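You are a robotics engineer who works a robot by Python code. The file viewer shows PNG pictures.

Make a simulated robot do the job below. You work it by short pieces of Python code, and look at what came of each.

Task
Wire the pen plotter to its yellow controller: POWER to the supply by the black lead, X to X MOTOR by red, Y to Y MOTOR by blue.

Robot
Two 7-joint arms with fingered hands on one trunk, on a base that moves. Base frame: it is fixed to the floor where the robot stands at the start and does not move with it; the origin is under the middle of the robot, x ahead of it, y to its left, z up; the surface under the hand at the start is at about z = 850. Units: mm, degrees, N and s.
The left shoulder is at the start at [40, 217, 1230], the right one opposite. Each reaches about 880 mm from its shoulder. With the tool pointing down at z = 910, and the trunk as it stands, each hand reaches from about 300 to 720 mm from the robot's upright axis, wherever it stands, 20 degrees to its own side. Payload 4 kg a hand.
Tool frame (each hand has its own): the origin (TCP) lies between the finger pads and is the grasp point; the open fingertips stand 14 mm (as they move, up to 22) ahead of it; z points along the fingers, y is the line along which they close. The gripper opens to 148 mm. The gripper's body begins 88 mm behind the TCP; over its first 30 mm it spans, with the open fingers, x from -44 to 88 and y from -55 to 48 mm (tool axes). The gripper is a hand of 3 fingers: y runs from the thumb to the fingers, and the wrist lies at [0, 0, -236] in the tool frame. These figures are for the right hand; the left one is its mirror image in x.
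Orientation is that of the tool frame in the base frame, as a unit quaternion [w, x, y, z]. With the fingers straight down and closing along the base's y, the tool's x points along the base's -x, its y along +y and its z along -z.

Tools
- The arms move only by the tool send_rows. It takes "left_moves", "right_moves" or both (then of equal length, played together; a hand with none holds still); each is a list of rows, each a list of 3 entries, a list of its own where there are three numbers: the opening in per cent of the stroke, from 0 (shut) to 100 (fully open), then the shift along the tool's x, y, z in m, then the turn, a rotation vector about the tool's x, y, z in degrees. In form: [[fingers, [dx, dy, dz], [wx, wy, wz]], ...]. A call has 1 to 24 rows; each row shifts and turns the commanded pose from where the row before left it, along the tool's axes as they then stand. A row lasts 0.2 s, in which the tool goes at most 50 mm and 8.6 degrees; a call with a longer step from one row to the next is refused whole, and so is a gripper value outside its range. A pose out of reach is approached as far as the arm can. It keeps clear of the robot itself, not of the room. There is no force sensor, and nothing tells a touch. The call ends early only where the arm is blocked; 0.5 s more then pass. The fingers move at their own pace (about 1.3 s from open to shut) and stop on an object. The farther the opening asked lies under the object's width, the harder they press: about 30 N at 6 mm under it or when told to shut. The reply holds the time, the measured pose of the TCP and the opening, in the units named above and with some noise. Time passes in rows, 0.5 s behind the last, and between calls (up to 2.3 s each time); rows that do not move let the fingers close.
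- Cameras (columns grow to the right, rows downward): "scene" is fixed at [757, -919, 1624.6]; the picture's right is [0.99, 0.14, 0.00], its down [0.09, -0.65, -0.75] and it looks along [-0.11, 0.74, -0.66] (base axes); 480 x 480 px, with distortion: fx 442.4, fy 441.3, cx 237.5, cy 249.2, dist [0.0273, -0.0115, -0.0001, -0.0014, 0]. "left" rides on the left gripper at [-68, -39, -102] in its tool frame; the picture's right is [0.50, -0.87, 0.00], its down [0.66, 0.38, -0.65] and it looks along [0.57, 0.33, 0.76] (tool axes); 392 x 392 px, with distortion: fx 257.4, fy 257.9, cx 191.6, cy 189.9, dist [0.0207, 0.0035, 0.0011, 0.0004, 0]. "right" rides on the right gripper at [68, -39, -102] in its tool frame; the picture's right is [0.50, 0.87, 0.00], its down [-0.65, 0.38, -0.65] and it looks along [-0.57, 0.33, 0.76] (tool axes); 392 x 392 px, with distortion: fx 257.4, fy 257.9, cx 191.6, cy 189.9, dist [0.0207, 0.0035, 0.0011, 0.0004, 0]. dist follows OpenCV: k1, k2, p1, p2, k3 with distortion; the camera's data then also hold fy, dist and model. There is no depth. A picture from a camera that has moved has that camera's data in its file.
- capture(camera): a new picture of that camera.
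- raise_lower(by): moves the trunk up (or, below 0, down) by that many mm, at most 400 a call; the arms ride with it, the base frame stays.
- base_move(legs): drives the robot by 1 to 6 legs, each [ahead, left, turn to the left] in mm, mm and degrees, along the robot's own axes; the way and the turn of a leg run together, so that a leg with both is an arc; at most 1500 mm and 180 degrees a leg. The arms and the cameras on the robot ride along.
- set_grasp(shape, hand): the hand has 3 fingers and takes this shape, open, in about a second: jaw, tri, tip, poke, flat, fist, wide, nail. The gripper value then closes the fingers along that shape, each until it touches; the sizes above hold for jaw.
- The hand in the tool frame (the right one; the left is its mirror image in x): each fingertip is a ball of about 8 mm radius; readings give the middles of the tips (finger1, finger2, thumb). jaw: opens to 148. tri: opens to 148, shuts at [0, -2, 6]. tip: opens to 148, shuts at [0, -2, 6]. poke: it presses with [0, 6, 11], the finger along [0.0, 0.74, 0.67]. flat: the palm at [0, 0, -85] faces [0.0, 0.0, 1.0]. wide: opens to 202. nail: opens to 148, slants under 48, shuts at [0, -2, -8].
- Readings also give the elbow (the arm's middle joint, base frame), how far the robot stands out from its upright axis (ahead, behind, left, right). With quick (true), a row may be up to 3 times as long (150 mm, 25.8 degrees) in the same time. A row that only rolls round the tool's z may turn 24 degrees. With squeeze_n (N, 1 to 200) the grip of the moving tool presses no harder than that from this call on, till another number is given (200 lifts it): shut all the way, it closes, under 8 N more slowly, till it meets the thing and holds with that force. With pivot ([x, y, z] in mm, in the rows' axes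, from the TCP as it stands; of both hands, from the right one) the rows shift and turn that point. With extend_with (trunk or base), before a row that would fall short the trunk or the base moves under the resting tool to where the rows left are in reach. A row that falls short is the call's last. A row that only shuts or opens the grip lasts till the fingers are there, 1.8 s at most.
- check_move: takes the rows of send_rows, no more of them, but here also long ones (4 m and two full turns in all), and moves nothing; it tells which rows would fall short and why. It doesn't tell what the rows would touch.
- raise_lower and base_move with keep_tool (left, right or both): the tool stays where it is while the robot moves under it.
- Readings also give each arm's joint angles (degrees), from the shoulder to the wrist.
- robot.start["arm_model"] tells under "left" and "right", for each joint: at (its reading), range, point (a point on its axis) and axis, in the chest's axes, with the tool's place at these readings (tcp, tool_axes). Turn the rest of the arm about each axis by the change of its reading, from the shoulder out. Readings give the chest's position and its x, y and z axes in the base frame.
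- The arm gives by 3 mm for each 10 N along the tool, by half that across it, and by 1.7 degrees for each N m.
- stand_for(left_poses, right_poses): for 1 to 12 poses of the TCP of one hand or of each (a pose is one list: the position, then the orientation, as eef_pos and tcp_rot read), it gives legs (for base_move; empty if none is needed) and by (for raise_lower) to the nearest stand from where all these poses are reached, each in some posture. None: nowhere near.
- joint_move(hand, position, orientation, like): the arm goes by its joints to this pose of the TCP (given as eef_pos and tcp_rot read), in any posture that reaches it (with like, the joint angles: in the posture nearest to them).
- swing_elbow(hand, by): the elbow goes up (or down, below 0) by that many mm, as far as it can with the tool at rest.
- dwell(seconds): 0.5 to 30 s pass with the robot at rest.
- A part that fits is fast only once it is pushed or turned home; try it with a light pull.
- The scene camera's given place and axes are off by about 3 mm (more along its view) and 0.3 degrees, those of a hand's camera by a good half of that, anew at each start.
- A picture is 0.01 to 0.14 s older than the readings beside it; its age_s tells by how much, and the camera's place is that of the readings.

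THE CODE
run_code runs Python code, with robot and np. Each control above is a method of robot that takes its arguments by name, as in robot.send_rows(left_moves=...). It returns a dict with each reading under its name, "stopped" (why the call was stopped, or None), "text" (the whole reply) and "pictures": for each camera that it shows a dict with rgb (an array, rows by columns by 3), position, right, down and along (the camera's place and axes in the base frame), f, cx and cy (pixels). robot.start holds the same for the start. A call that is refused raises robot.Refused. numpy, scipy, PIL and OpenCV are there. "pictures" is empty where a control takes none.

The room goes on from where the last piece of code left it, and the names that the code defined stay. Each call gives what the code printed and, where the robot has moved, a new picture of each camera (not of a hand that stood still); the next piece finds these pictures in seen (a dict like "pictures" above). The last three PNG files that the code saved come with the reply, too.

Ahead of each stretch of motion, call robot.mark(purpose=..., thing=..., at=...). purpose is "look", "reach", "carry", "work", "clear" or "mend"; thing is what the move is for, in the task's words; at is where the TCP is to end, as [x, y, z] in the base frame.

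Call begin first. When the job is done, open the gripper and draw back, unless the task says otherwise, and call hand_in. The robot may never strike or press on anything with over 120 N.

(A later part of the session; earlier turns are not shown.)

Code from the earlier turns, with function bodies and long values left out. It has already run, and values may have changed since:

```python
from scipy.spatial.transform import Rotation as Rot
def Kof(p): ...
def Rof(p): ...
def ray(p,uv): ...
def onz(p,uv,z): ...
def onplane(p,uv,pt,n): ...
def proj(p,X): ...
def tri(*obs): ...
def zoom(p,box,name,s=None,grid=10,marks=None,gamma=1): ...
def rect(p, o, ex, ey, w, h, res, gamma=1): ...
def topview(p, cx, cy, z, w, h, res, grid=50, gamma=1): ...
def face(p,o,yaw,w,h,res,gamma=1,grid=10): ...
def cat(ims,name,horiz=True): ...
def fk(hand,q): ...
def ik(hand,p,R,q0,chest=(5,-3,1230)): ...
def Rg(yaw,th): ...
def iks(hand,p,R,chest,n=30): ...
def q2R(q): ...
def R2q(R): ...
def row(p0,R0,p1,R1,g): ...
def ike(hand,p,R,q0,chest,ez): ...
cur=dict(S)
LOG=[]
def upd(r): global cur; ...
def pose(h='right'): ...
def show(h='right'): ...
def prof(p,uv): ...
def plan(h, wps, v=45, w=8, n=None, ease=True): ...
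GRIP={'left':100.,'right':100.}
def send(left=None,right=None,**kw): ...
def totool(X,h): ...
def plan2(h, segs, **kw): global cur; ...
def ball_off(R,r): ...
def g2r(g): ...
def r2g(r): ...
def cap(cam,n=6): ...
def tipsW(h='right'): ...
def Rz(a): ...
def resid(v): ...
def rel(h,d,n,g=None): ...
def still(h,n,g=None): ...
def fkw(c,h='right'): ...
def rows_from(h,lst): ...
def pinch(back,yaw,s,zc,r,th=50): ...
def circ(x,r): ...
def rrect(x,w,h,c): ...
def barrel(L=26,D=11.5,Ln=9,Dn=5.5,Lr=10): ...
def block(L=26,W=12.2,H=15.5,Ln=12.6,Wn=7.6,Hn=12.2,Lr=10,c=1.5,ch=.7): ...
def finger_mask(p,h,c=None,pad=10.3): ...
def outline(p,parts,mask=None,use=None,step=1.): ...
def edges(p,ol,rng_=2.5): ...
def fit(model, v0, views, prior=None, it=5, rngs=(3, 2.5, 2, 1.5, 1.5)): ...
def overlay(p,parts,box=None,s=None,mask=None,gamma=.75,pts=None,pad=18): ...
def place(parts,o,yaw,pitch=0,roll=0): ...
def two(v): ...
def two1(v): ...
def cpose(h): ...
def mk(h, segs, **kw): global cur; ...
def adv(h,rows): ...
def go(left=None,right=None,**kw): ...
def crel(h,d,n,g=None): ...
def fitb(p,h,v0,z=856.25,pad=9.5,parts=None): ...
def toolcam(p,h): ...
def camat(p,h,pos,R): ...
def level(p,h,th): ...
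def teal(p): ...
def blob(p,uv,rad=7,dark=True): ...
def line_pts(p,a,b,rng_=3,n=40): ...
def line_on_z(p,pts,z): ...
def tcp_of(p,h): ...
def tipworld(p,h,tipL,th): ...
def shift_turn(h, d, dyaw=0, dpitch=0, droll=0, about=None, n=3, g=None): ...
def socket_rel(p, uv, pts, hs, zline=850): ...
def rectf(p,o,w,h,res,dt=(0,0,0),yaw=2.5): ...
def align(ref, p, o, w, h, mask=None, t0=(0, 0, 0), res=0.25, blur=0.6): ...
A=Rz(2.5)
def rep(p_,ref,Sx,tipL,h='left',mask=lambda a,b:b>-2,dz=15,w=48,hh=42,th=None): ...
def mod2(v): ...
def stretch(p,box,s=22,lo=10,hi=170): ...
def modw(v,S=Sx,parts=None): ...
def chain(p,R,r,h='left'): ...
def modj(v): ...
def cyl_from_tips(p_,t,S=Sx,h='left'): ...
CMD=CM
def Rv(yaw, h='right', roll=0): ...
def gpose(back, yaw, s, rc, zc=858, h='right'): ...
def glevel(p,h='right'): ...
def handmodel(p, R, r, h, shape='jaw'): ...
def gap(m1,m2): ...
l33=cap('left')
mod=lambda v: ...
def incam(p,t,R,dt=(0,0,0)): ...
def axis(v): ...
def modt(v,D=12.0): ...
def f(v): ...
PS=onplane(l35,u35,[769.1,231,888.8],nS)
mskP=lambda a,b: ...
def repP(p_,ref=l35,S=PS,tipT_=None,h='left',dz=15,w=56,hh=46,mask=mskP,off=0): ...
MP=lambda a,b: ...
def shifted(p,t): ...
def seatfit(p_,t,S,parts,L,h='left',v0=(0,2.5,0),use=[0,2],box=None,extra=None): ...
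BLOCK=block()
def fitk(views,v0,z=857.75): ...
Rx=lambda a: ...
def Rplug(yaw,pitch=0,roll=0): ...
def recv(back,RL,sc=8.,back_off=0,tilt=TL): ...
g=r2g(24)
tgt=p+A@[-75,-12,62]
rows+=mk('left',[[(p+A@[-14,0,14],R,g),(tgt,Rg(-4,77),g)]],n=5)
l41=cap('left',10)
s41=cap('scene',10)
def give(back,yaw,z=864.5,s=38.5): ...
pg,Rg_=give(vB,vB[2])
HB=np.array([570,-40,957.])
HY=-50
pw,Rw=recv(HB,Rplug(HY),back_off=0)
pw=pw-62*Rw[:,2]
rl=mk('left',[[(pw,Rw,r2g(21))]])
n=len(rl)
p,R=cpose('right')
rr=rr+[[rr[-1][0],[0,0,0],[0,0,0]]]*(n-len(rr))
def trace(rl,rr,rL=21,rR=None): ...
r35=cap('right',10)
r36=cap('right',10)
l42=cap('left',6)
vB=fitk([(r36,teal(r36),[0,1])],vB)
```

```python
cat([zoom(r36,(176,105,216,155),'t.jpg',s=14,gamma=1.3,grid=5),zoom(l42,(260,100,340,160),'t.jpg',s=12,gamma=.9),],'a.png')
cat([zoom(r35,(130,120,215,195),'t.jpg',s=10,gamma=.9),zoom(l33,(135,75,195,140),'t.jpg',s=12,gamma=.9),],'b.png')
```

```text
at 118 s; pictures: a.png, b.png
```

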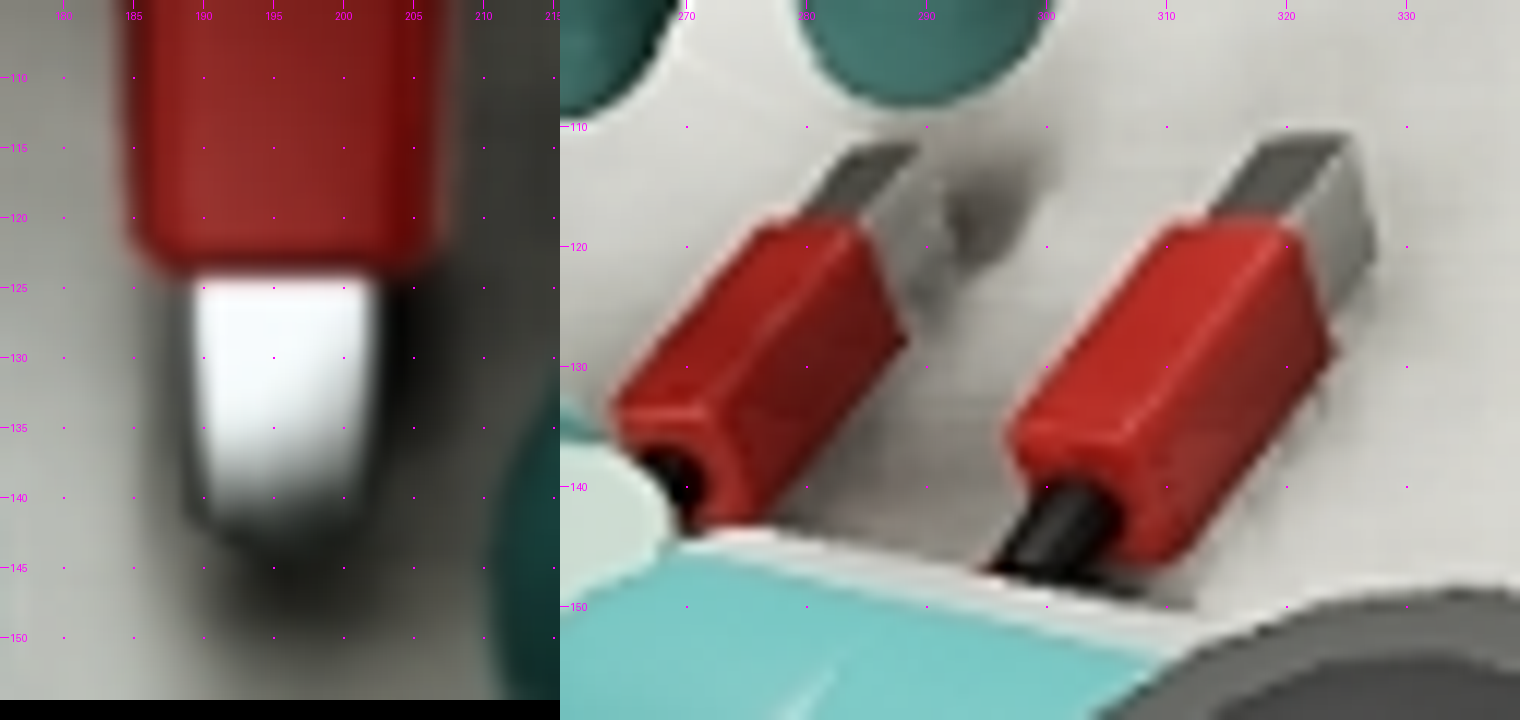

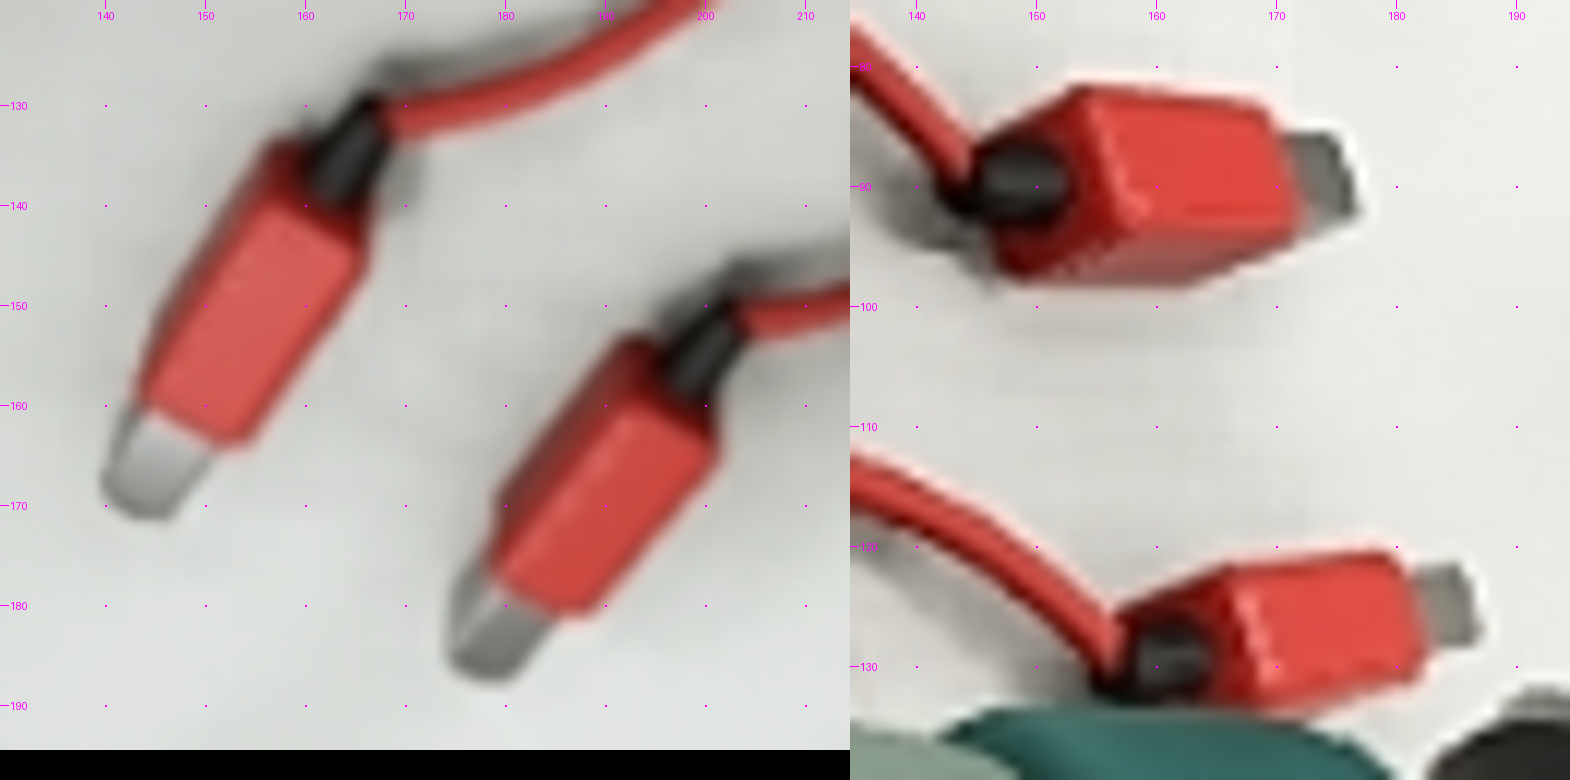

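```python
sph=np.array([[np.cos(a)*np.cos(b),np.sin(a)*np.cos(b),np.sin(b)] for a in np.linspace(0,6.28,24) for b in np.linspace(-1.5,1.5,13)])
rt_=toolcam(r36,'right'); lt_=toolcam(l42,'left')
a=overlay(rt_,[np.array(t)+8*sph for t in cur['right_fingertips']],box=(135,110,250,230),s=7)
b=overlay(lt_,[np.array(t)+8*sph for t in cur['left_fingertips']],box=(135,110,250,230),s=7)
cat([a,b],'a.png')
```

```text
at 118 s; pictures: a.png
```

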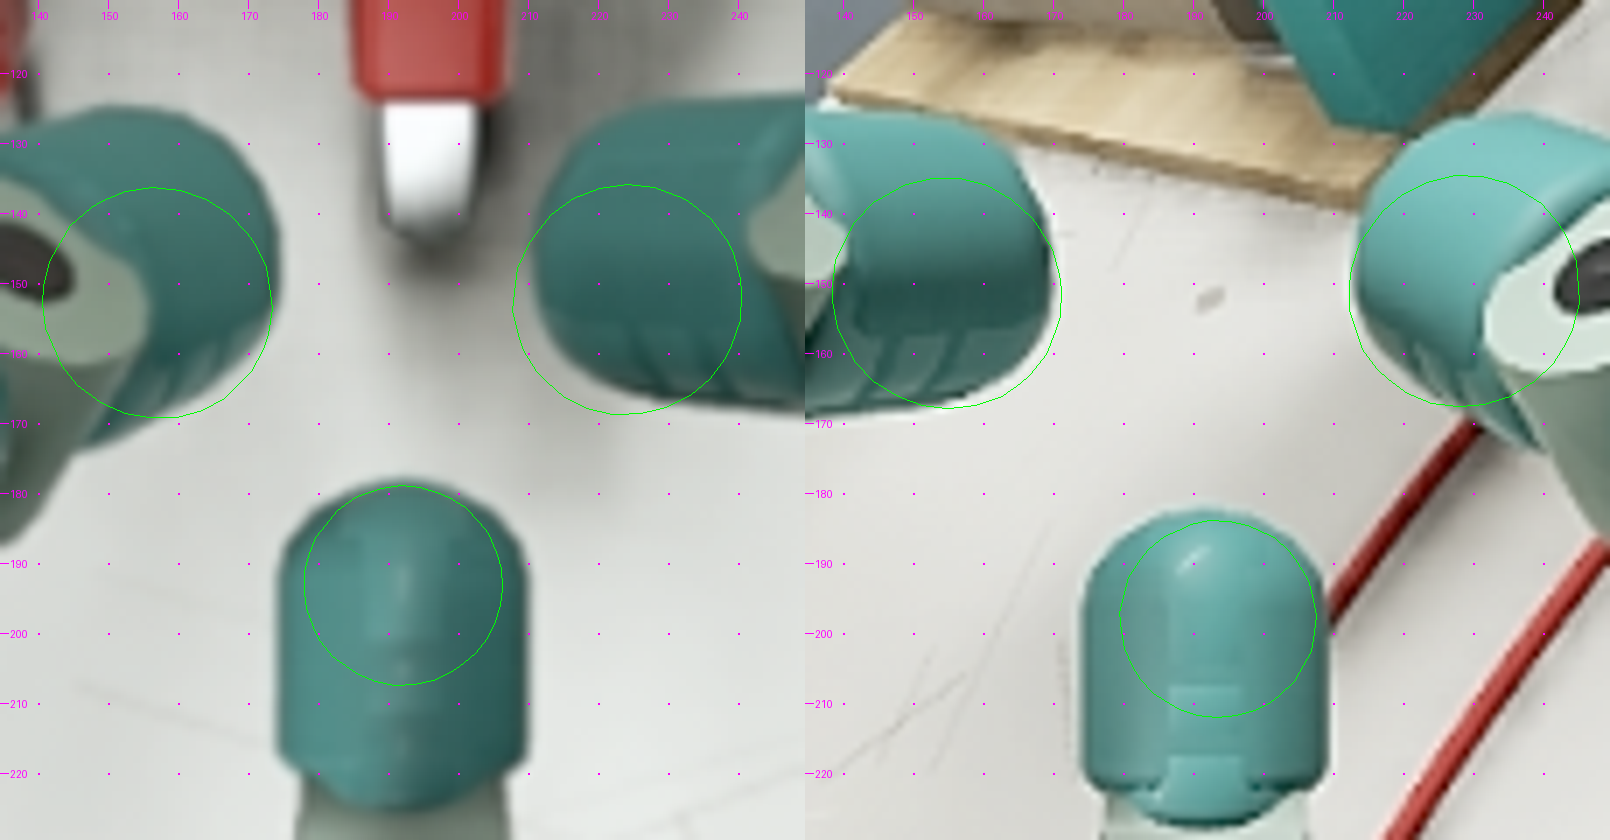

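```python
p,R=cpose('right'); pgB=np.array([p[0]+1.7,p[1]+0.1,865.2])
robot.mark(purpose='reach',thing='red lead, first plug',at=[float(x) for x in pgB])
rows=mk('right',[[(pgB,R,None)]],n=3)+still('right',1)+still('right',2,0)
go(right=rows,squeeze_n=10)
r37=cap('right',8); l43=cap('left',8)
cat([zoom(r37,(140,60,245,220),'t.jpg',s=6,gamma=.8),zoom(l43,(255,80,345,160),'t.jpg',s=11,gamma=.8)],'a.png')
```

```text
right meas [ 621.1 -161.8  862.5] -cmd [-0.36  1.02 -2.7 ] rot [0.1  0.06 0.16] w 9.5 tips [[6.4, 4.5, 3.0], [-2.3, 1.5, 1.1], [-0.3, -7.3, 2.7]] q [ 81.  20. -97.  58. 115. -91.  90.] t 120.9
at 121 s; pictures: scene, right, left, a.png
```

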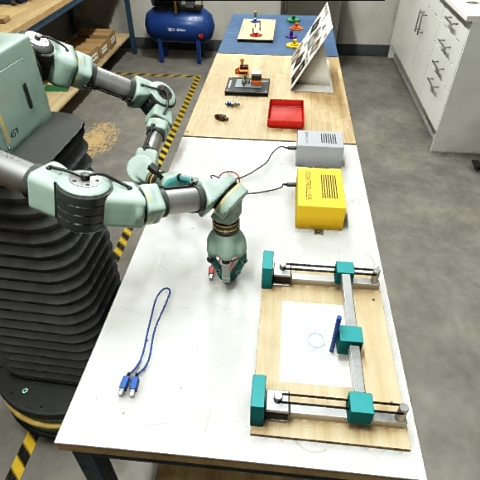

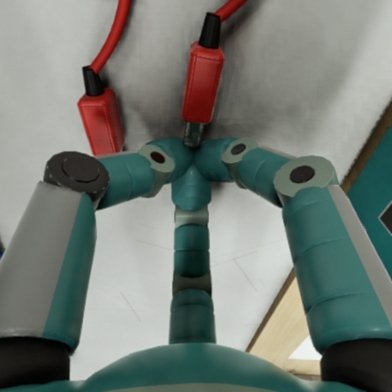

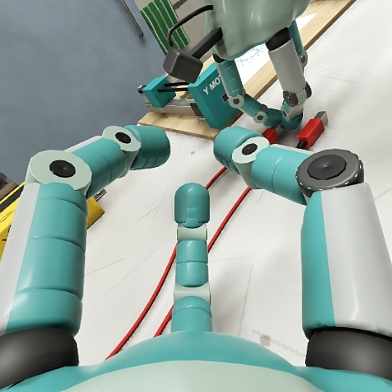

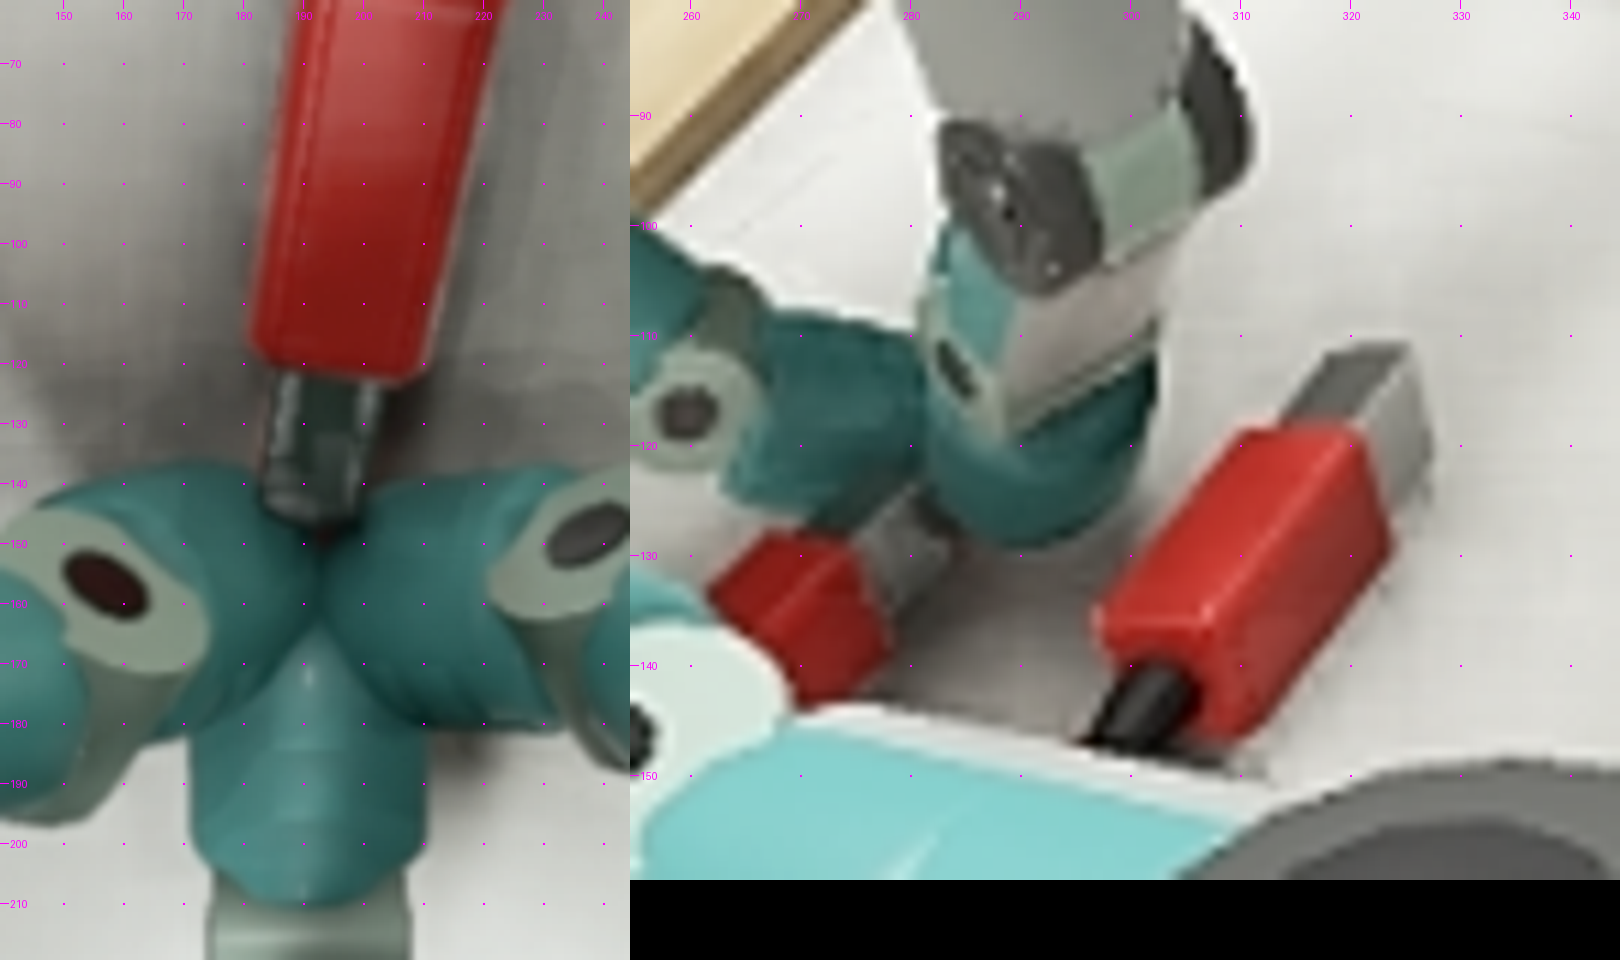

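```python
for h in ('right','left'):
    last=None
    for c in LOG:
        T=np.array(c[h+'_fingertips']); s=(tuple(np.hypot(T[:,0],T[:,1]).round(1)),tuple(T[:,2]),c[h+'_width'])
        if last is None or s[0]!=last[0]: print(h[0],c['time_s'],[float(x) for x in s[0]],[float(x) for x in s[1]],s[2],np.round(c[h+'_eef_pos']))
        last=s
vB3=fitk([(r37,teal(r37),[0,2])],[617,-112,-92]); print(tcp_of(r37,'right')[0],cur['chest position'] if 'chest position' in cur else [k for k in cur])
overlay(r37,place(BLOCK,[vB3[0],vB3[1],857.75],vB3[2]),s=6).save('a.png')
```

```text
r 7.1 [82.2, 82.1, 81.9] [5.6, 6.1, 5.6] 148.0 [ 578. -471.  983.]
r 14.9 [35.5, 35.6, 46.6] [5.5, 6.2, 5.5] 65.6 [ 479. -478.  912.]
r 17.3 [15.0, 14.1, 15.5] [5.2, 5.4, 6.1] 15.4 [ 479. -479.  883.]
r 19.6 [15.1, 14.0, 15.5] [5.3, 5.9, 6.1] 14.6 [ 478. -479.  884.]
r 21.3 [15.2, 15.5, 15.5] [6.6, 7.1, 6.1] 14.9 [ 478. -478.  884.]
r 23.8 [14.8, 14.6, 15.5] [6.0, 6.3, 6.1] 14.5 [ 480. -478.  884.]
r 26.9 [38.9, 39.8, 39.1] [6.1, 6.0, 5.9] 62.5 [ 478. -489.  882.]
r 78.2 [21.0, 22.1, 21.4] [6.5, 5.5, 6.0] 27.3 [469. -98. 898.]
r 79.6 [21.0, 22.1, 21.2] [6.5, 5.5, 6.3] 27.4 [ 467. -106.  865.]
r 81.1 [13.7, 12.7, 13.3] [4.8, 4.9, 4.5] 15.8 [ 468. -104.  864.]
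r 82.3 [10.3, 9.9, 11.7] [3.8, 4.2, 5.2] 12.2 [ 469. -107.  880.]
r 83.2 [77.9, 79.5, 79.4] [8.4, 7.0, 7.1] 138.6 [ 469. -107.  880.]
r 86.3 [20.4, 19.4, 20.1] [-7.4, -7.9, -7.7] 24.9 [ 469. -107.  880.]
r 87.5 [20.8, 21.1, 21.0] [-7.9, -8.3, -8.0] 24.9 [ 470. -101.  852.]
r 89.0 [14.2, 13.3, 14.5] [-7.8, -9.2, -7.6] 12.6 [ 470. -101.  852.]
r 90.1 [14.2, 12.9, 14.5] [-7.8, -8.9, -7.6] 12.5 [ 469. -102.  875.]
r 94.0 [14.2, 10.0, 14.5] [-7.8, -10.2, -7.6] 11.8 [544. -49. 939.]
r 96.8 [14.2, 11.6, 14.5] [-7.8, -9.9, -7.6] 12.2 [544. -49. 939.]
r 97.8 [15.1, 10.8, 15.5] [-7.2, -10.6, -8.2] 11.4 [544. -50. 946.]
r 101.0 [21.7, 21.8, 22.5] [-8.0, -7.9, -7.9] 26.3 [567. -77. 970.]
r 114.8 [79.7, 81.5, 80.3] [7.7, 7.1, 5.2] 139.8 [567. -77. 971.]
r 118.4 [18.6, 17.6, 19.3] [5.7, 6.2, 5.4] 22.5 [ 618. -162.  896.]
r 120.9 [7.8, 2.7, 7.3] [3.0, 1.1, 2.7] 9.5 [ 621. -162.  862.]
l 7.1 [81.6, 82.4, 81.8] [5.6, 5.6, 6.6] 147.8 [ 452.  -22. 1174.]
l 10.6 [16.4, 17.7, 17.9] [5.0, 6.3, 5.8] 20.7 [ 556. -231.  893.]
l 13.4 [16.4, 17.2, 17.9] [5.0, 5.6, 5.8] 20.8 [479. -90. 869.]
l 14.9 [16.4, 17.8, 17.9] [5.0, 6.7, 5.8] 20.3 [479. -90. 869.]
l 19.6 [17.9, 17.8, 17.9] [5.3, 6.7, 5.8] 20.4 [461.  59. 871.]
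l 21.3 [17.1, 17.9, 17.9] [4.4, 5.2, 5.8] 21.2 [460.  89. 870.]
l 23.8 [18.0, 17.8, 17.9] [5.8, 6.2, 5.8] 21.1 [460. 119. 868.]
l 26.9 [23.4, 23.1, 22.1] [6.0, 6.1, 6.2] 29.0 [463.  80. 934.]
l 34.6 [20.4, 20.6, 20.7] [6.4, 6.2, 5.8] 24.8 [ 505. -193.  879.]
l 36.9 [10.1, 11.5, 5.8] [7.5, 6.1, 5.1] 0.7 [ 507. -191.  873.]
l 38.2 [20.5, 20.3, 20.8] [6.0, 6.7, 6.7] 25.2 [ 508. -191.  885.]
l 43.0 [12.8, 12.8, 7.8] [3.9, 3.9, 2.5] 12.8 [ 520. -182.  867.]
l 44.2 [12.8, 13.2, 6.5] [3.9, 5.4, 3.4] 12.0 [ 520. -181.  885.]
l 49.6 [13.6, 12.1, 7.2] [4.3, 4.8, 2.7] 12.2 [639. 454. 929.]
l 53.9 [11.6, 13.7, 7.2] [4.1, 4.5, 2.7] 12.6 [732. 456. 901.]
l 56.7 [13.8, 14.5, 12.7] [6.1, 6.2, 6.2] 10.8 [736. 456. 899.]
l 57.9 [22.5, 22.2, 24.1] [6.7, 5.8, 6.1] 29.8 [732. 457. 900.]
l 60.2 [22.5, 23.5, 23.2] [6.7, 5.8, 6.0] 28.7 [728. 456. 882.]
l 62.5 [11.8, 13.8, 14.2] [5.3, 5.4, 4.7] 15.2 [731. 456. 886.]
l 63.8 [12.8, 14.0, 13.4] [4.9, 5.3, 4.9] 15.1 [732. 456. 888.]
l 65.5 [12.7, 13.5, 10.2] [5.3, 4.3, 4.1] 13.9 [734. 457. 892.]
l 66.7 [12.2, 13.6, 7.3] [4.0, 4.0, 3.0] 14.6 [736. 458. 892.]
l 67.9 [12.2, 13.6, 9.3] [4.0, 4.0, 3.2] 14.1 [738. 457. 894.]
l 69.0 [12.2, 13.6, 8.5] [4.0, 4.0, 3.0] 15.1 [740. 459. 894.]
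l 70.6 [12.2, 12.8, 9.0] [4.0, 4.6, 4.3] 14.4 [740. 458. 894.]
l 73.3 [25.3, 24.7, 24.9] [5.7, 5.0, 5.8] 33.8 [704. 455. 933.]
l 78.2 [24.0, 24.7, 23.6] [5.9, 5.0, 5.6] 32.8 [ 523.  169. 1001.]
l 92.0 [29.2, 30.7, 30.4] [5.9, 6.3, 6.1] 43.2 [480.  30. 969.]
l 94.0 [22.8, 19.5, 21.9] [6.6, 6.4, 6.0] 26.8 [522. -23. 952.]
l 96.8 [11.7, 13.5, 11.4] [5.6, 5.7, 6.3] 6.1 [525. -26. 950.]
l 97.8 [11.7, 12.7, 10.7] [5.6, 6.5, 6.1] 6.0 [525. -26. 951.]
l 101.0 [11.7, 13.4, 11.2] [5.6, 5.8, 6.9] 4.9 [526. -25. 950.]
l 103.4 [11.7, 12.3, 11.2] [5.6, 5.7, 6.9] 4.8 [681. 224. 909.]
l 106.6 [11.7, 13.6, 12.1] [5.6, 6.4, 6.4] 5.0 [731. 227. 897.]
l 108.1 [11.7, 13.6, 9.9] [5.6, 6.4, 4.9] 6.3 [736. 229. 892.]
l 109.3 [11.9, 14.1, 9.1] [6.0, 6.7, 4.9] 7.1 [742. 228. 892.]
l 110.2 [10.9, 13.2, 9.1] [5.1, 6.7, 4.9] 7.7 [742. 229. 892.]
l 111.2 [10.7, 13.3, 9.1] [5.1, 6.1, 4.9] 7.6 [741. 230. 894.]
l 113.9 [24.2, 24.2, 23.8] [6.3, 5.8, 5.9] 31.0 [665. 214. 953.]
l 118.4 [20.6, 21.0, 20.7] [5.9, 5.9, 5.7] 25.9 [522.  -6. 957.]
plug [ 615.61 -111.96  -88.52] [0.08 0.14 0.26] (37, 0.6183646354532432)
[ 621.87 -162.39  865.15] [5.8, 1.2, 1228.2]
at 121 s; pictures: a.png
```

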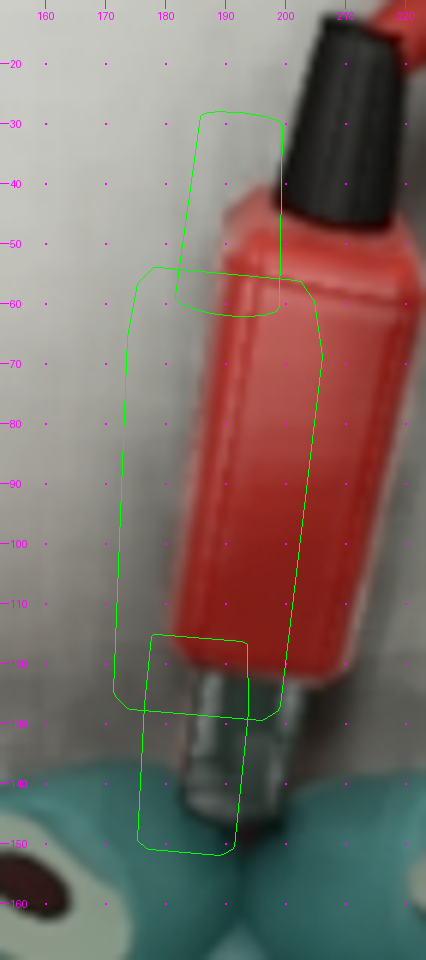

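```python
robot.mark(purpose='mend',thing='red lead, first plug',at=[float(x) for x in CMD['right'][0]+[0,10,0]])
vB3=fitk([(r37,teal(r37),[0,2])],[621.5,-111,-92]); 
a=overlay(r37,place(BLOCK,[vB3[0],vB3[1],857.75],vB3[2]),s=6)
print(onz(r37,(195,121.5),865.5),onz(r37,(206,56),865.5),onz(r37,(190.5,145),863.9))
a.save('a.png')
```

```text
plug [ 621.41 -106.82  -92.36] [0.03 0.05 0.15] (236, 0.5439740374330282)
[ 620.06 -133.64  865.5 ] [ 620.87 -108.19  865.5 ] [ 619.54 -146.17  863.9 ]
at 121 s; pictures: a.png
```

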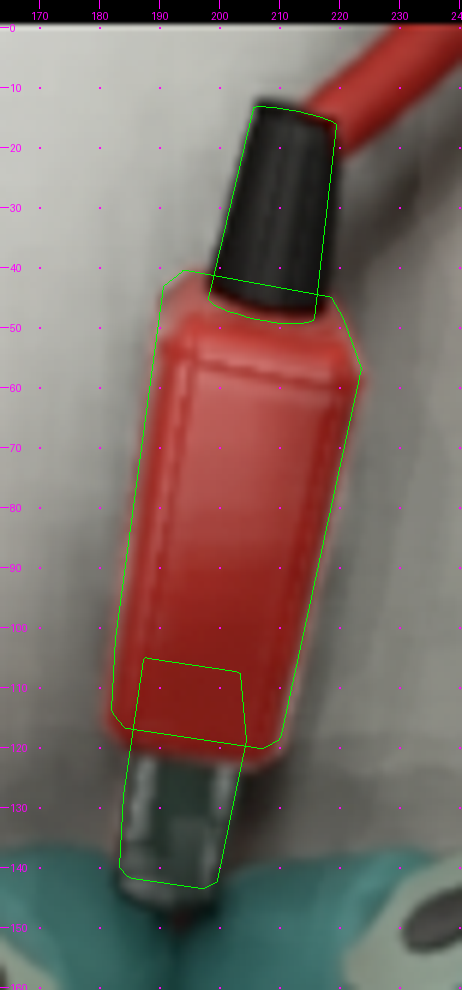

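```python
BLOCK=block(L=26.9); LB=26.9; LT=39.5
vB3=fitk([(r37,teal(r37),[0,2])],[621.4,-107,-92.3])
t37,_=tcp_of(r37,'right'); p,R=cpose('right')
pg,Rg_=give(vB3,vB3[2],z=864.8,s=38.3); d=pg-t37; d[2]=0; d+=[-.6,0,0]; print(d)
robot.mark(purpose='mend',thing='red lead, first plug',at=[float(x) for x in p+d])
g=r2g(19); rows=still('right',2,g); GRIP['right']=g
rows+=mk('right',[[(p+d+[0,0,.3],Rg_,g)]],n=3)
go(right=rows,squeeze_n=4)
r38=cap('right',8); vB4=fitk([(r38,teal(r38),[0,2])],vB3); t38,R38=tcp_of(r38,'right'); print(t38,'tcp in plug frame',Rz(vB4[2]).T@(t38-[vB4[0],vB4[1],857.75]))
cat([overlay(r38,place(BLOCK,[vB4[0],vB4[1],857.75],vB4[2]),s=6,box=(140,40,245,215)),zoom(cap('left'),(235,80,345,170),'t.jpg',s=9,gamma=.8)],'a.png')
```

```text
plug [ 621.43 -106.61  -92.37] [0.03 0.05 0.14] (241, 0.5079278631012388)
[-2.62 17.51  0.  ]
right meas [ 617.9 -144.6  866. ] -cmd [-0.94  0.71  0.5 ] rot [0.1  0.06 0.11] w 23.1 tips [[15.5, 10.4, 6.8], [-16.8, 9.7, 6.9], [0.5, -19.7, 5.5]] q [ 81.  18. -98.  59. 115. -91. 101.] t 123.2
plug [ 621.72 -104.7   -93.03] [0.03 0.09 0.14] (196, 0.4023775103375337)
[ 618.86 -142.72  866.55] tcp in plug frame [38.13 -0.85  8.8 ]
at 123 s; pictures: scene, right, a.png
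```

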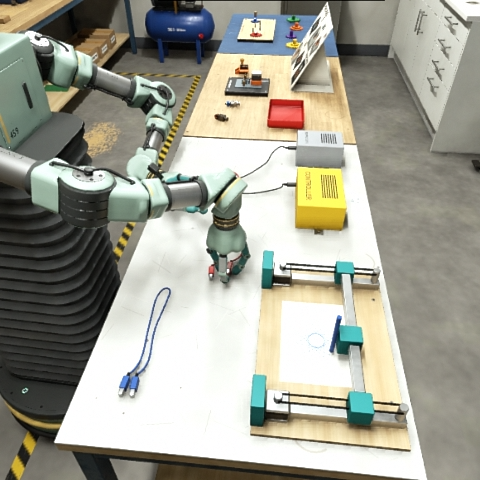

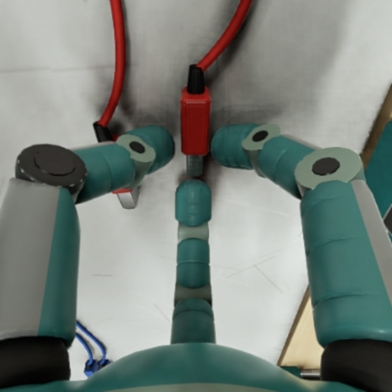

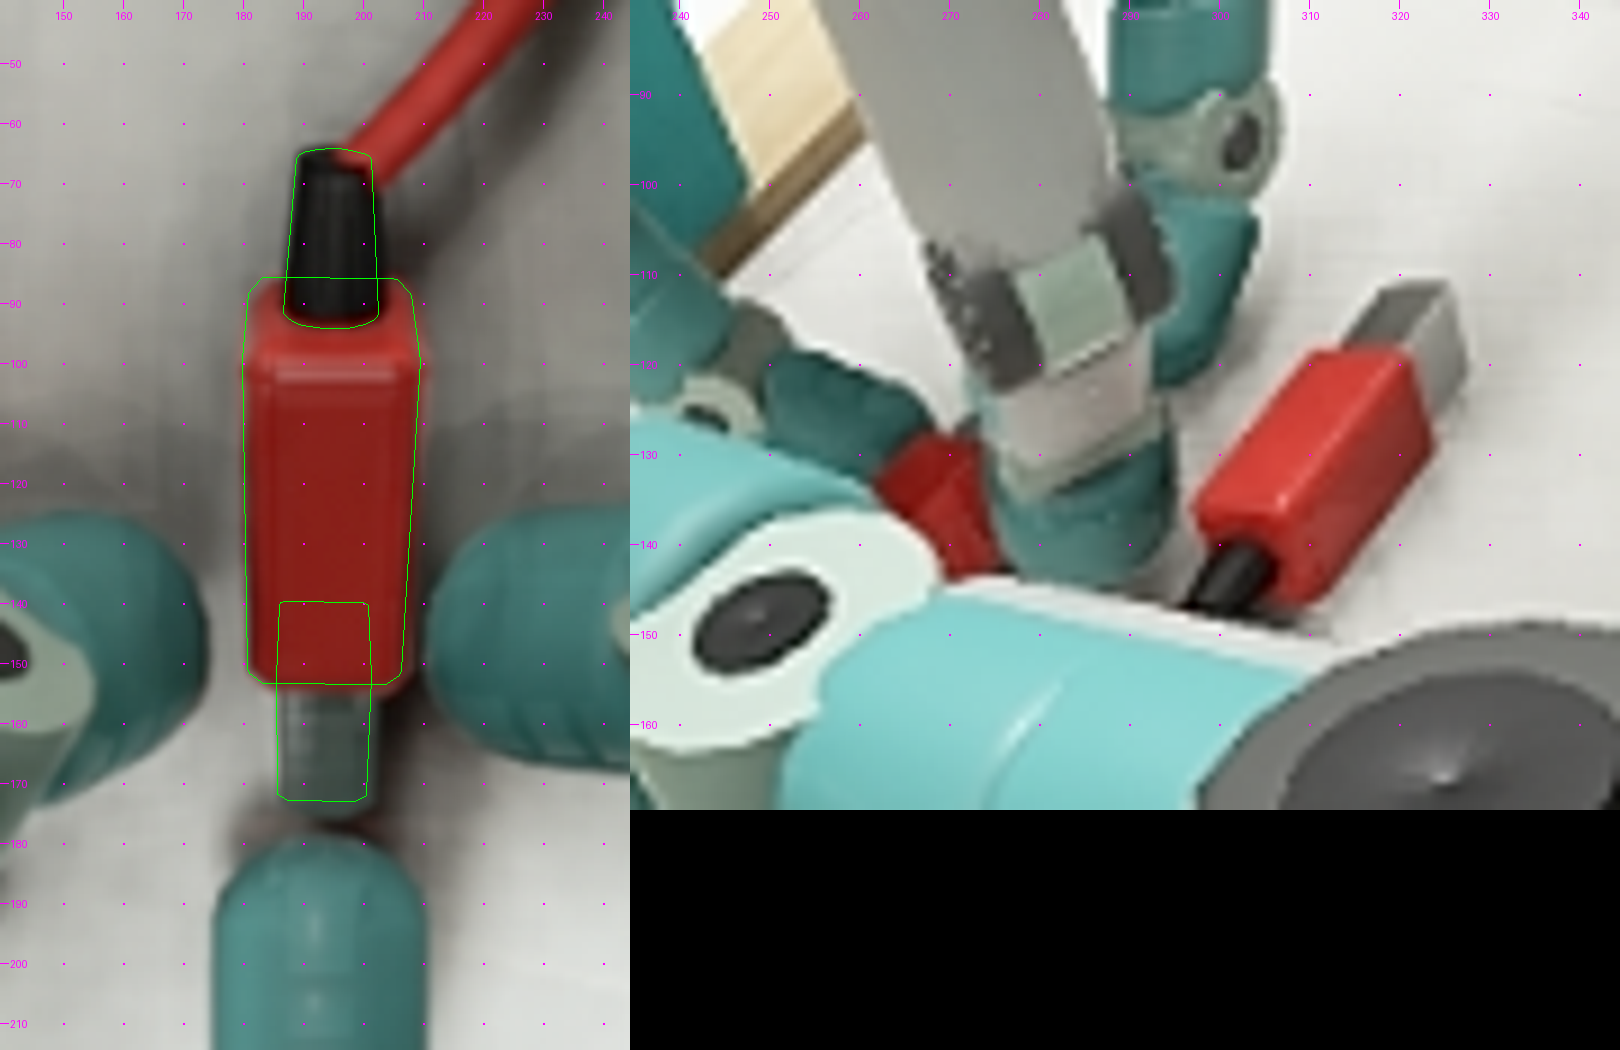

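```python
rows=crel('right',[.6,0,-.8],1)+still('right',1,r2g(16.5))+still('right',1,r2g(14.2))+still('right',2,r2g(12))
go(right=rows,squeeze_n=4)
r39=cap('right',8)
cat([zoom(r39,(140,40,245,215),'t.jpg',s=6,gamma=.8),zoom(cap('left'),(235,80,345,170),'t.jpg',s=9,gamma=.8)],'a.png')
```

```text
right meas [ 618.7 -143.4  865.7] -cmd [-0.74  1.91  1.  ] rot [0.1  0.06 0.27] w 16.0 tips [[10.3, 5.8, 4.2], [-8.6, 5.3, 3.9], [0.2, -14.0, 5.2]] q [ 81.  18. -98.  59. 115. -91. 101.] t 124.7
at 125 s; pictures: scene, right, a.png
```

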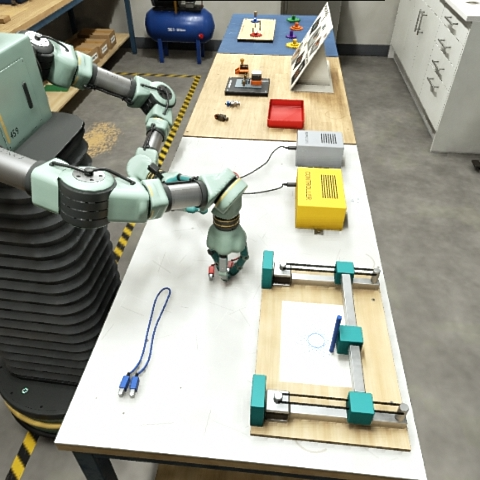

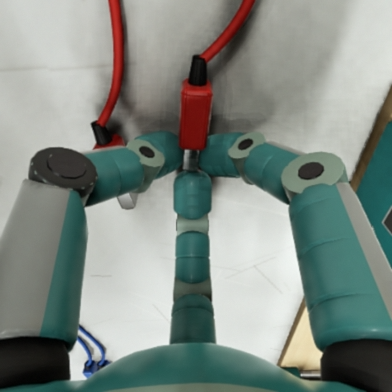

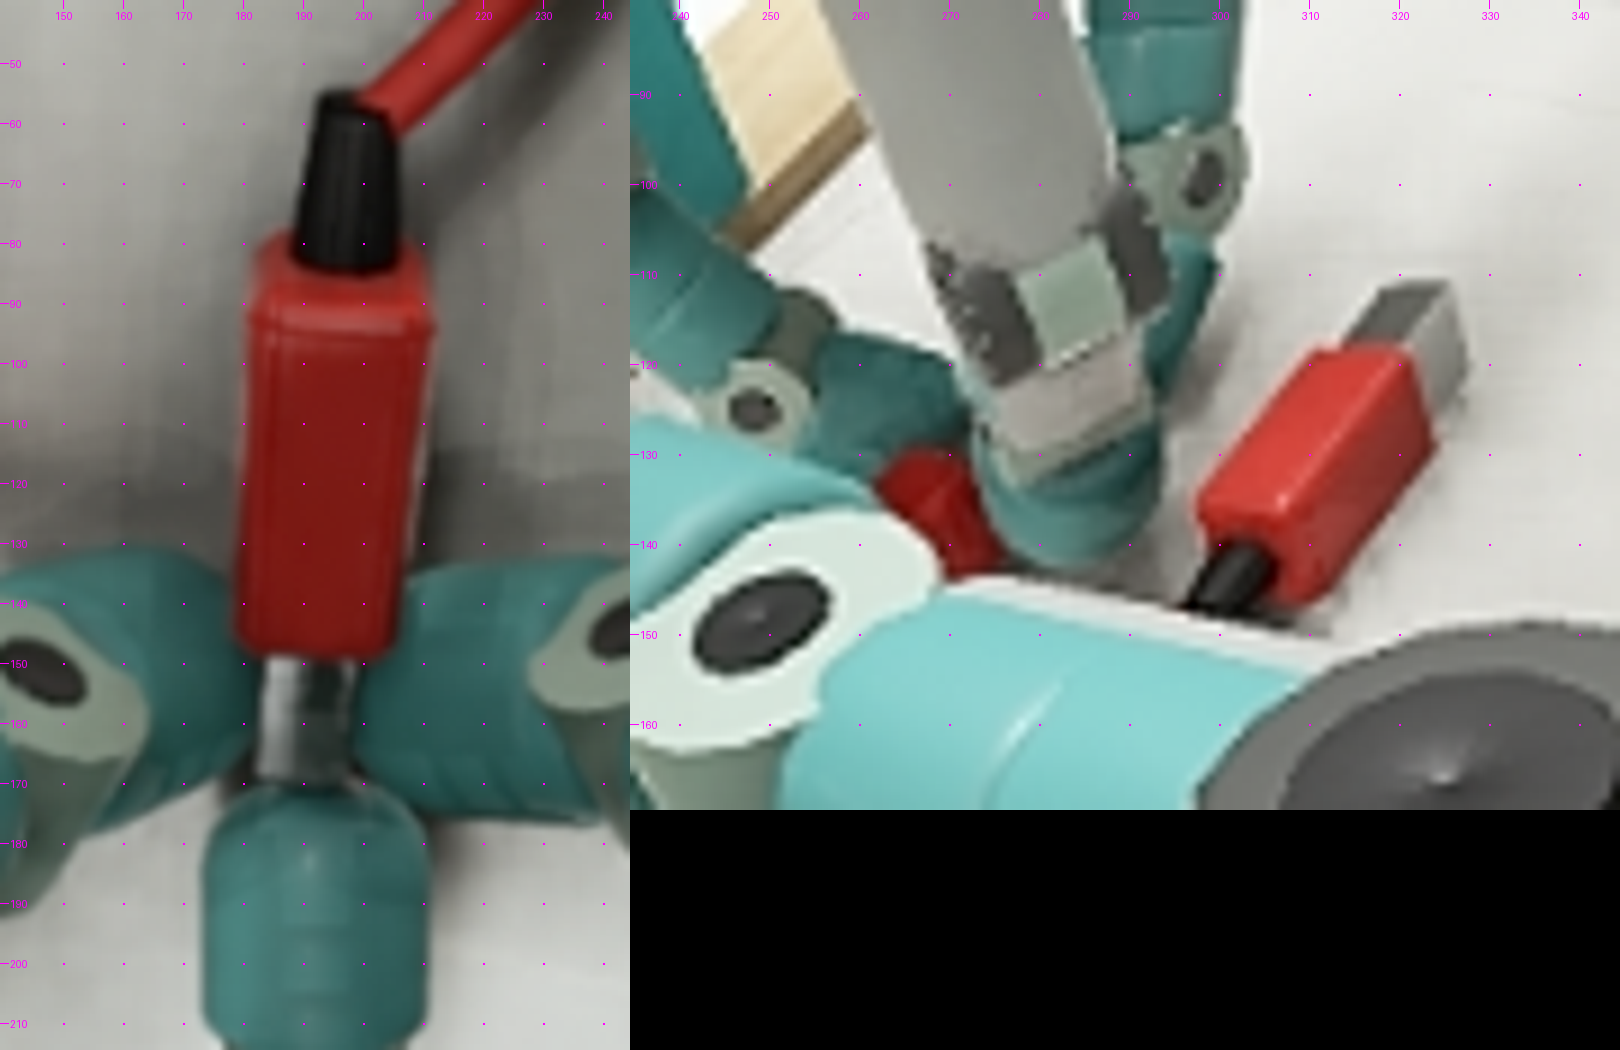

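```python
robot.mark(purpose='carry',thing='red lead, first plug',at=[float(x) for x in CMD['right'][0]+[0,0,25]])
go(right=crel('right',[0,0,4],1)+crel('right',[0,0,21],3),squeeze_n=5)
r40=cap('right',8); l44=cap('left',8)
cat([zoom(r40,(140,40,245,215),'t.jpg',s=6,gamma=.8),zoom(l44,(215,70,345,170),'t.jpg',s=9,gamma=.8)],'a.png')
```

```text
right meas [ 618.2 -143.5  889.3] -cmd [-1.24  1.81 -0.4 ] rot [0.1  0.06 0.27] w 13.6 tips [[8.8, 6.5, 4.1], [-7.4, 4.3, 3.1], [-0.1, -13.5, 5.2]] q [ 84.  19. -98.  61. 118. -93. 103.] t 126.0
at 126 s; pictures: scene, right, a.png
```

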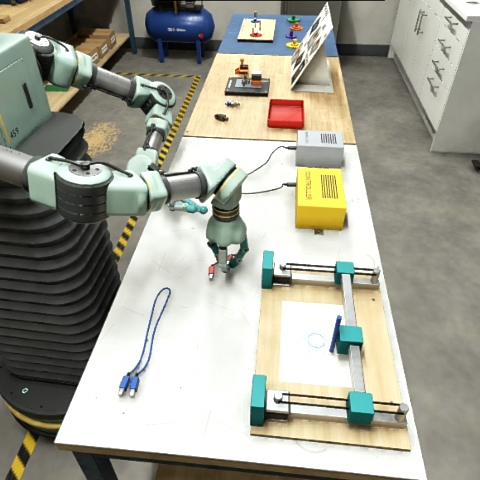

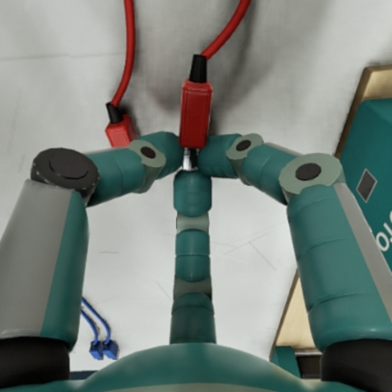

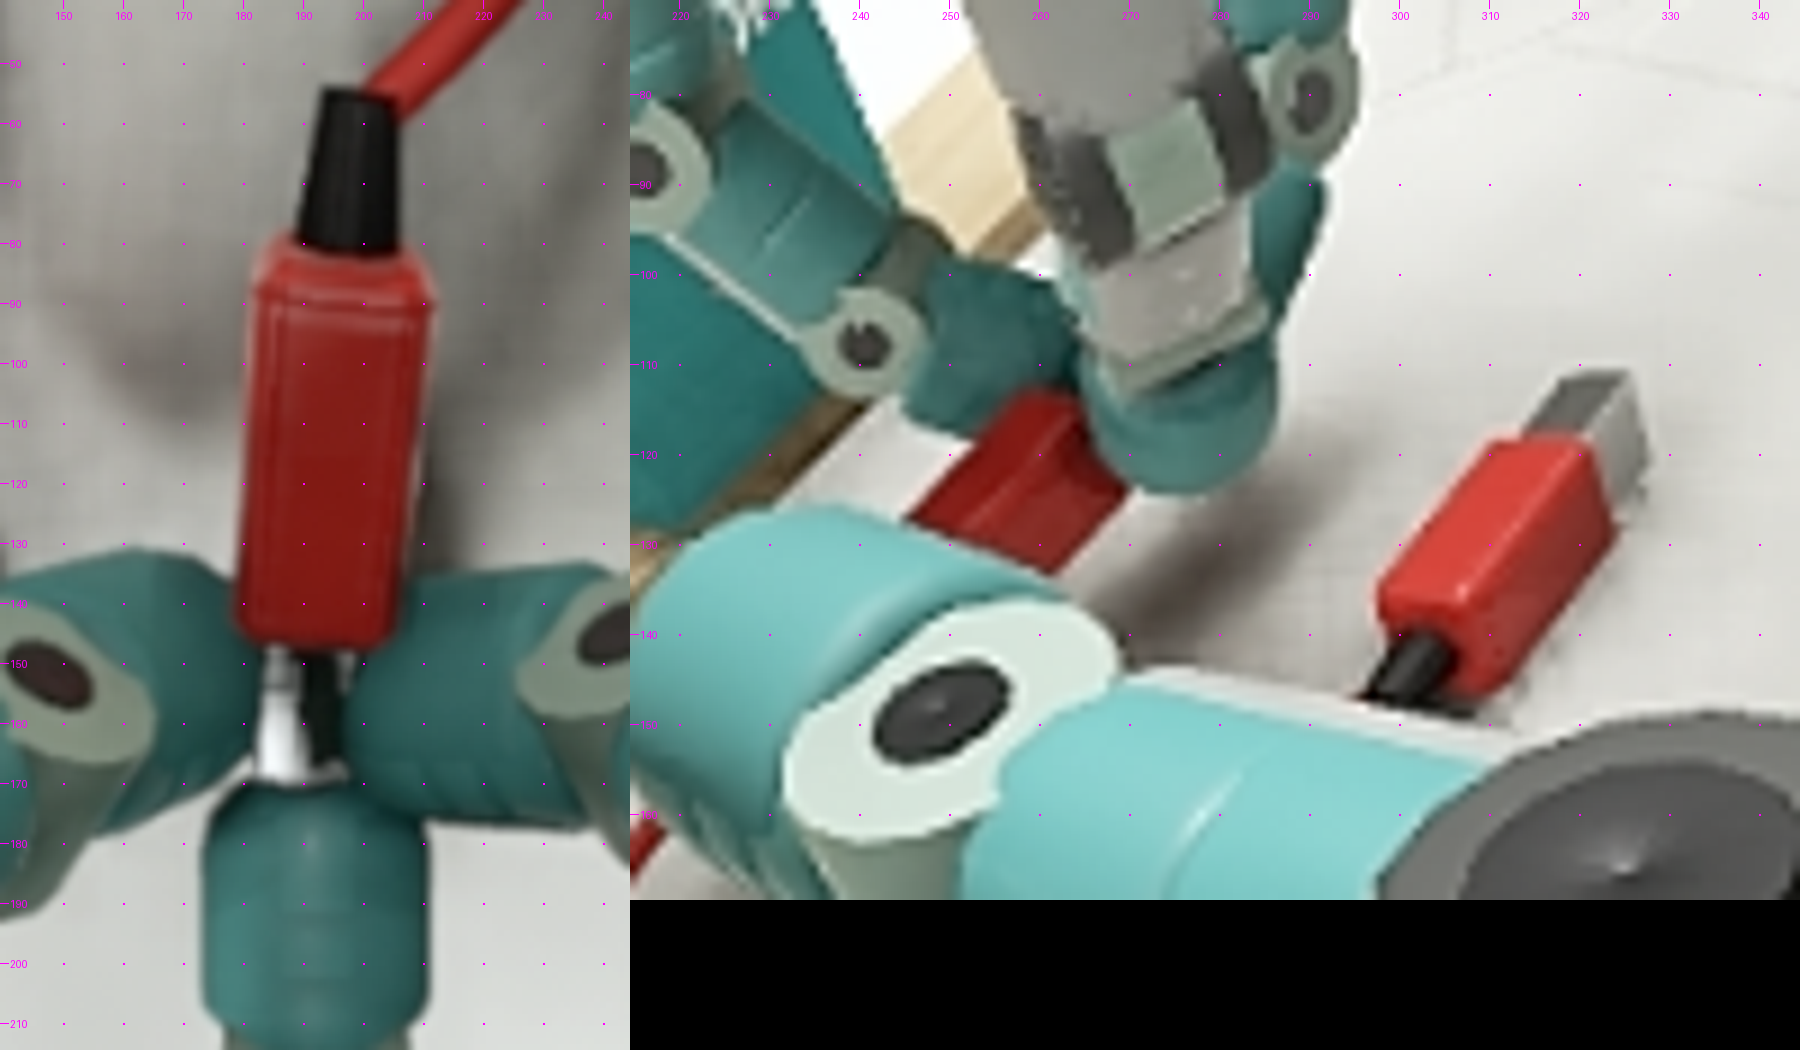

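```python
def inhand(p,h,v0,use=[0,2],prior=[2,2,1.5,8,10,6],others=()):
    # pose of the block plug in the base frame, as seen by p: back xyz, yaw, pitch, roll
    mod=lambda v: place(BLOCK,v[:3],v[3],v[4],v[5])
    v,sd,e=fit(mod,v0,[(p,teal(p),use)]+list(others),prior=prior,rngs=(4,3,2,1.5,1.5)); print('plug',v,sd,e); return v
t40,R40=tcp_of(r40,'right')
f=Rz(-96)[:,0]
v40=inhand(r40,'right',[*(t40-42.5*f+[0,0,-8]),-96,5,0])
print(Rz(-92.4).T@(v40[:3]-t40))
overlay(r40,place(BLOCK,v40[:3],*v40[3:]),s=7).save('a.png')
```

```text
plug [ 621.93 -103.06  879.45  -97.63   11.02    0.89] [0.07 0.14 0.68 0.29 2.12 0.85] (185, 0.4434485926989844)
[-41.4    2.25 -11.7 ]
at 126 s; pictures: a.png
```

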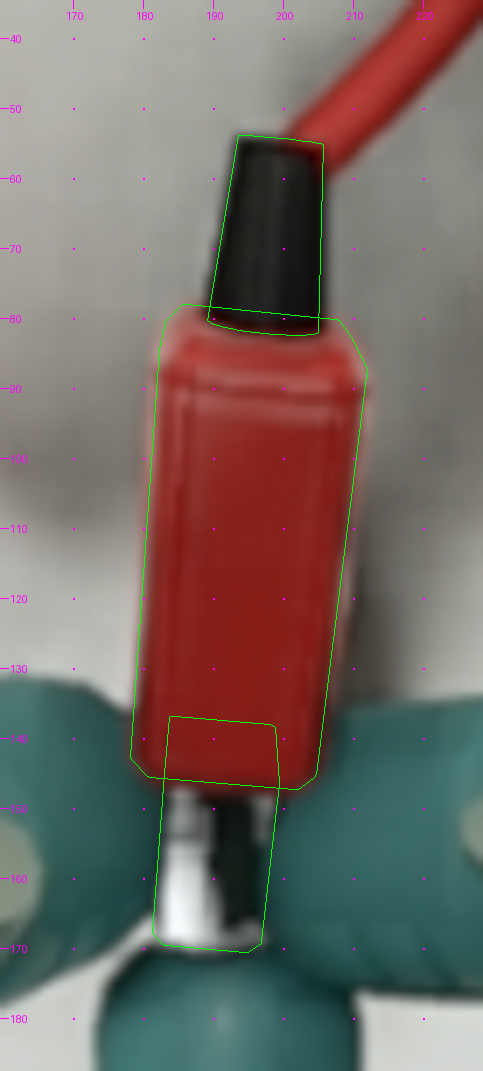

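```python
def carry_to(h,tcam,Rcam,v,back,yaw,pitch,roll):
    # commanded pose that takes the held plug (pose v, seen with the hand at tcam,Rcam) to the wanted pose
    Q=Rplug(yaw,pitch,roll)@Rplug(*v[3:6]).T
    return np.array(back)+Q@(tcam-v[:3]),Q@CMD[h][1]
HB=np.array([596,-66,958.]); HY=-56
ph,Rh=carry_to('right',t40,R40,v40,HB,HY,-3,0); print(ph)
pw,Rw=recv(HB,Rplug(HY),sc=7.5); pw=pw-50*Rw[:,2]; print(pw)
rr=mk('right',[[(ph,Rh,None)]],n=9); rl=mk('left',[[(pw,Rw,None)]],n=9)
print(robot.check_move(left_moves=rl,right_moves=rr)['text']); trace(rl,rr)
```

```text
[ 621.38 -100.78  959.3 ]
[560.07 -33.74 958.  ]
every row is in reach
left fingertips at the last pose, as now bent (base frame): [[572.0, -30.0, 976.0], [572.0, -31.0, 940.0], [551.0, -54.0, 958.0]]
right fingertips at the last pose, as now bent (base frame): [[624.0, -89.0, 957.0], [625.0, -105.0, 954.0], [607.0, -101.0, 956.0]]
[524.  -7. 957.] [ 620. -143.  894.] [(('f10', 'cam'), np.float64(79.6))] low 895.0 879.0
[529. -10. 957.] [ 620. -137.  903.] [(('f10', 'cam'), np.float64(72.0))] low 895.0 887.0
[534. -14. 957.] [ 620. -131.  911.] [(('f10', 'cam'), np.float64(67.3))] low 895.0 896.0
[538. -18. 957.] [ 620. -126.  920.] [(('f10', 'cam'), np.float64(65.6))] low 895.0 904.0
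[543. -21. 958.] [ 621. -120.  929.] [(('f10', 'cam'), np.float64(66.9))] low 896.0 912.0
[548. -25. 958.] [ 621. -115.  938.] [(('th0', 'th2'), np.float64(66.7))] low 896.0 921.0
[553. -28. 958.] [ 621. -109.  946.] [(('th0', 'th1'), np.float64(63.6))] low 896.0 929.0
[558. -32. 958.] [ 621. -104.  955.] [(('th0', 'th1'), np.float64(58.3))] low 896.0 938.0
[560. -34. 958.] [ 621. -101.  959.] [(('th0', 'th0'), np.float64(55.2))] low 896.0 942.0
at 126 s; pictures: scene
```

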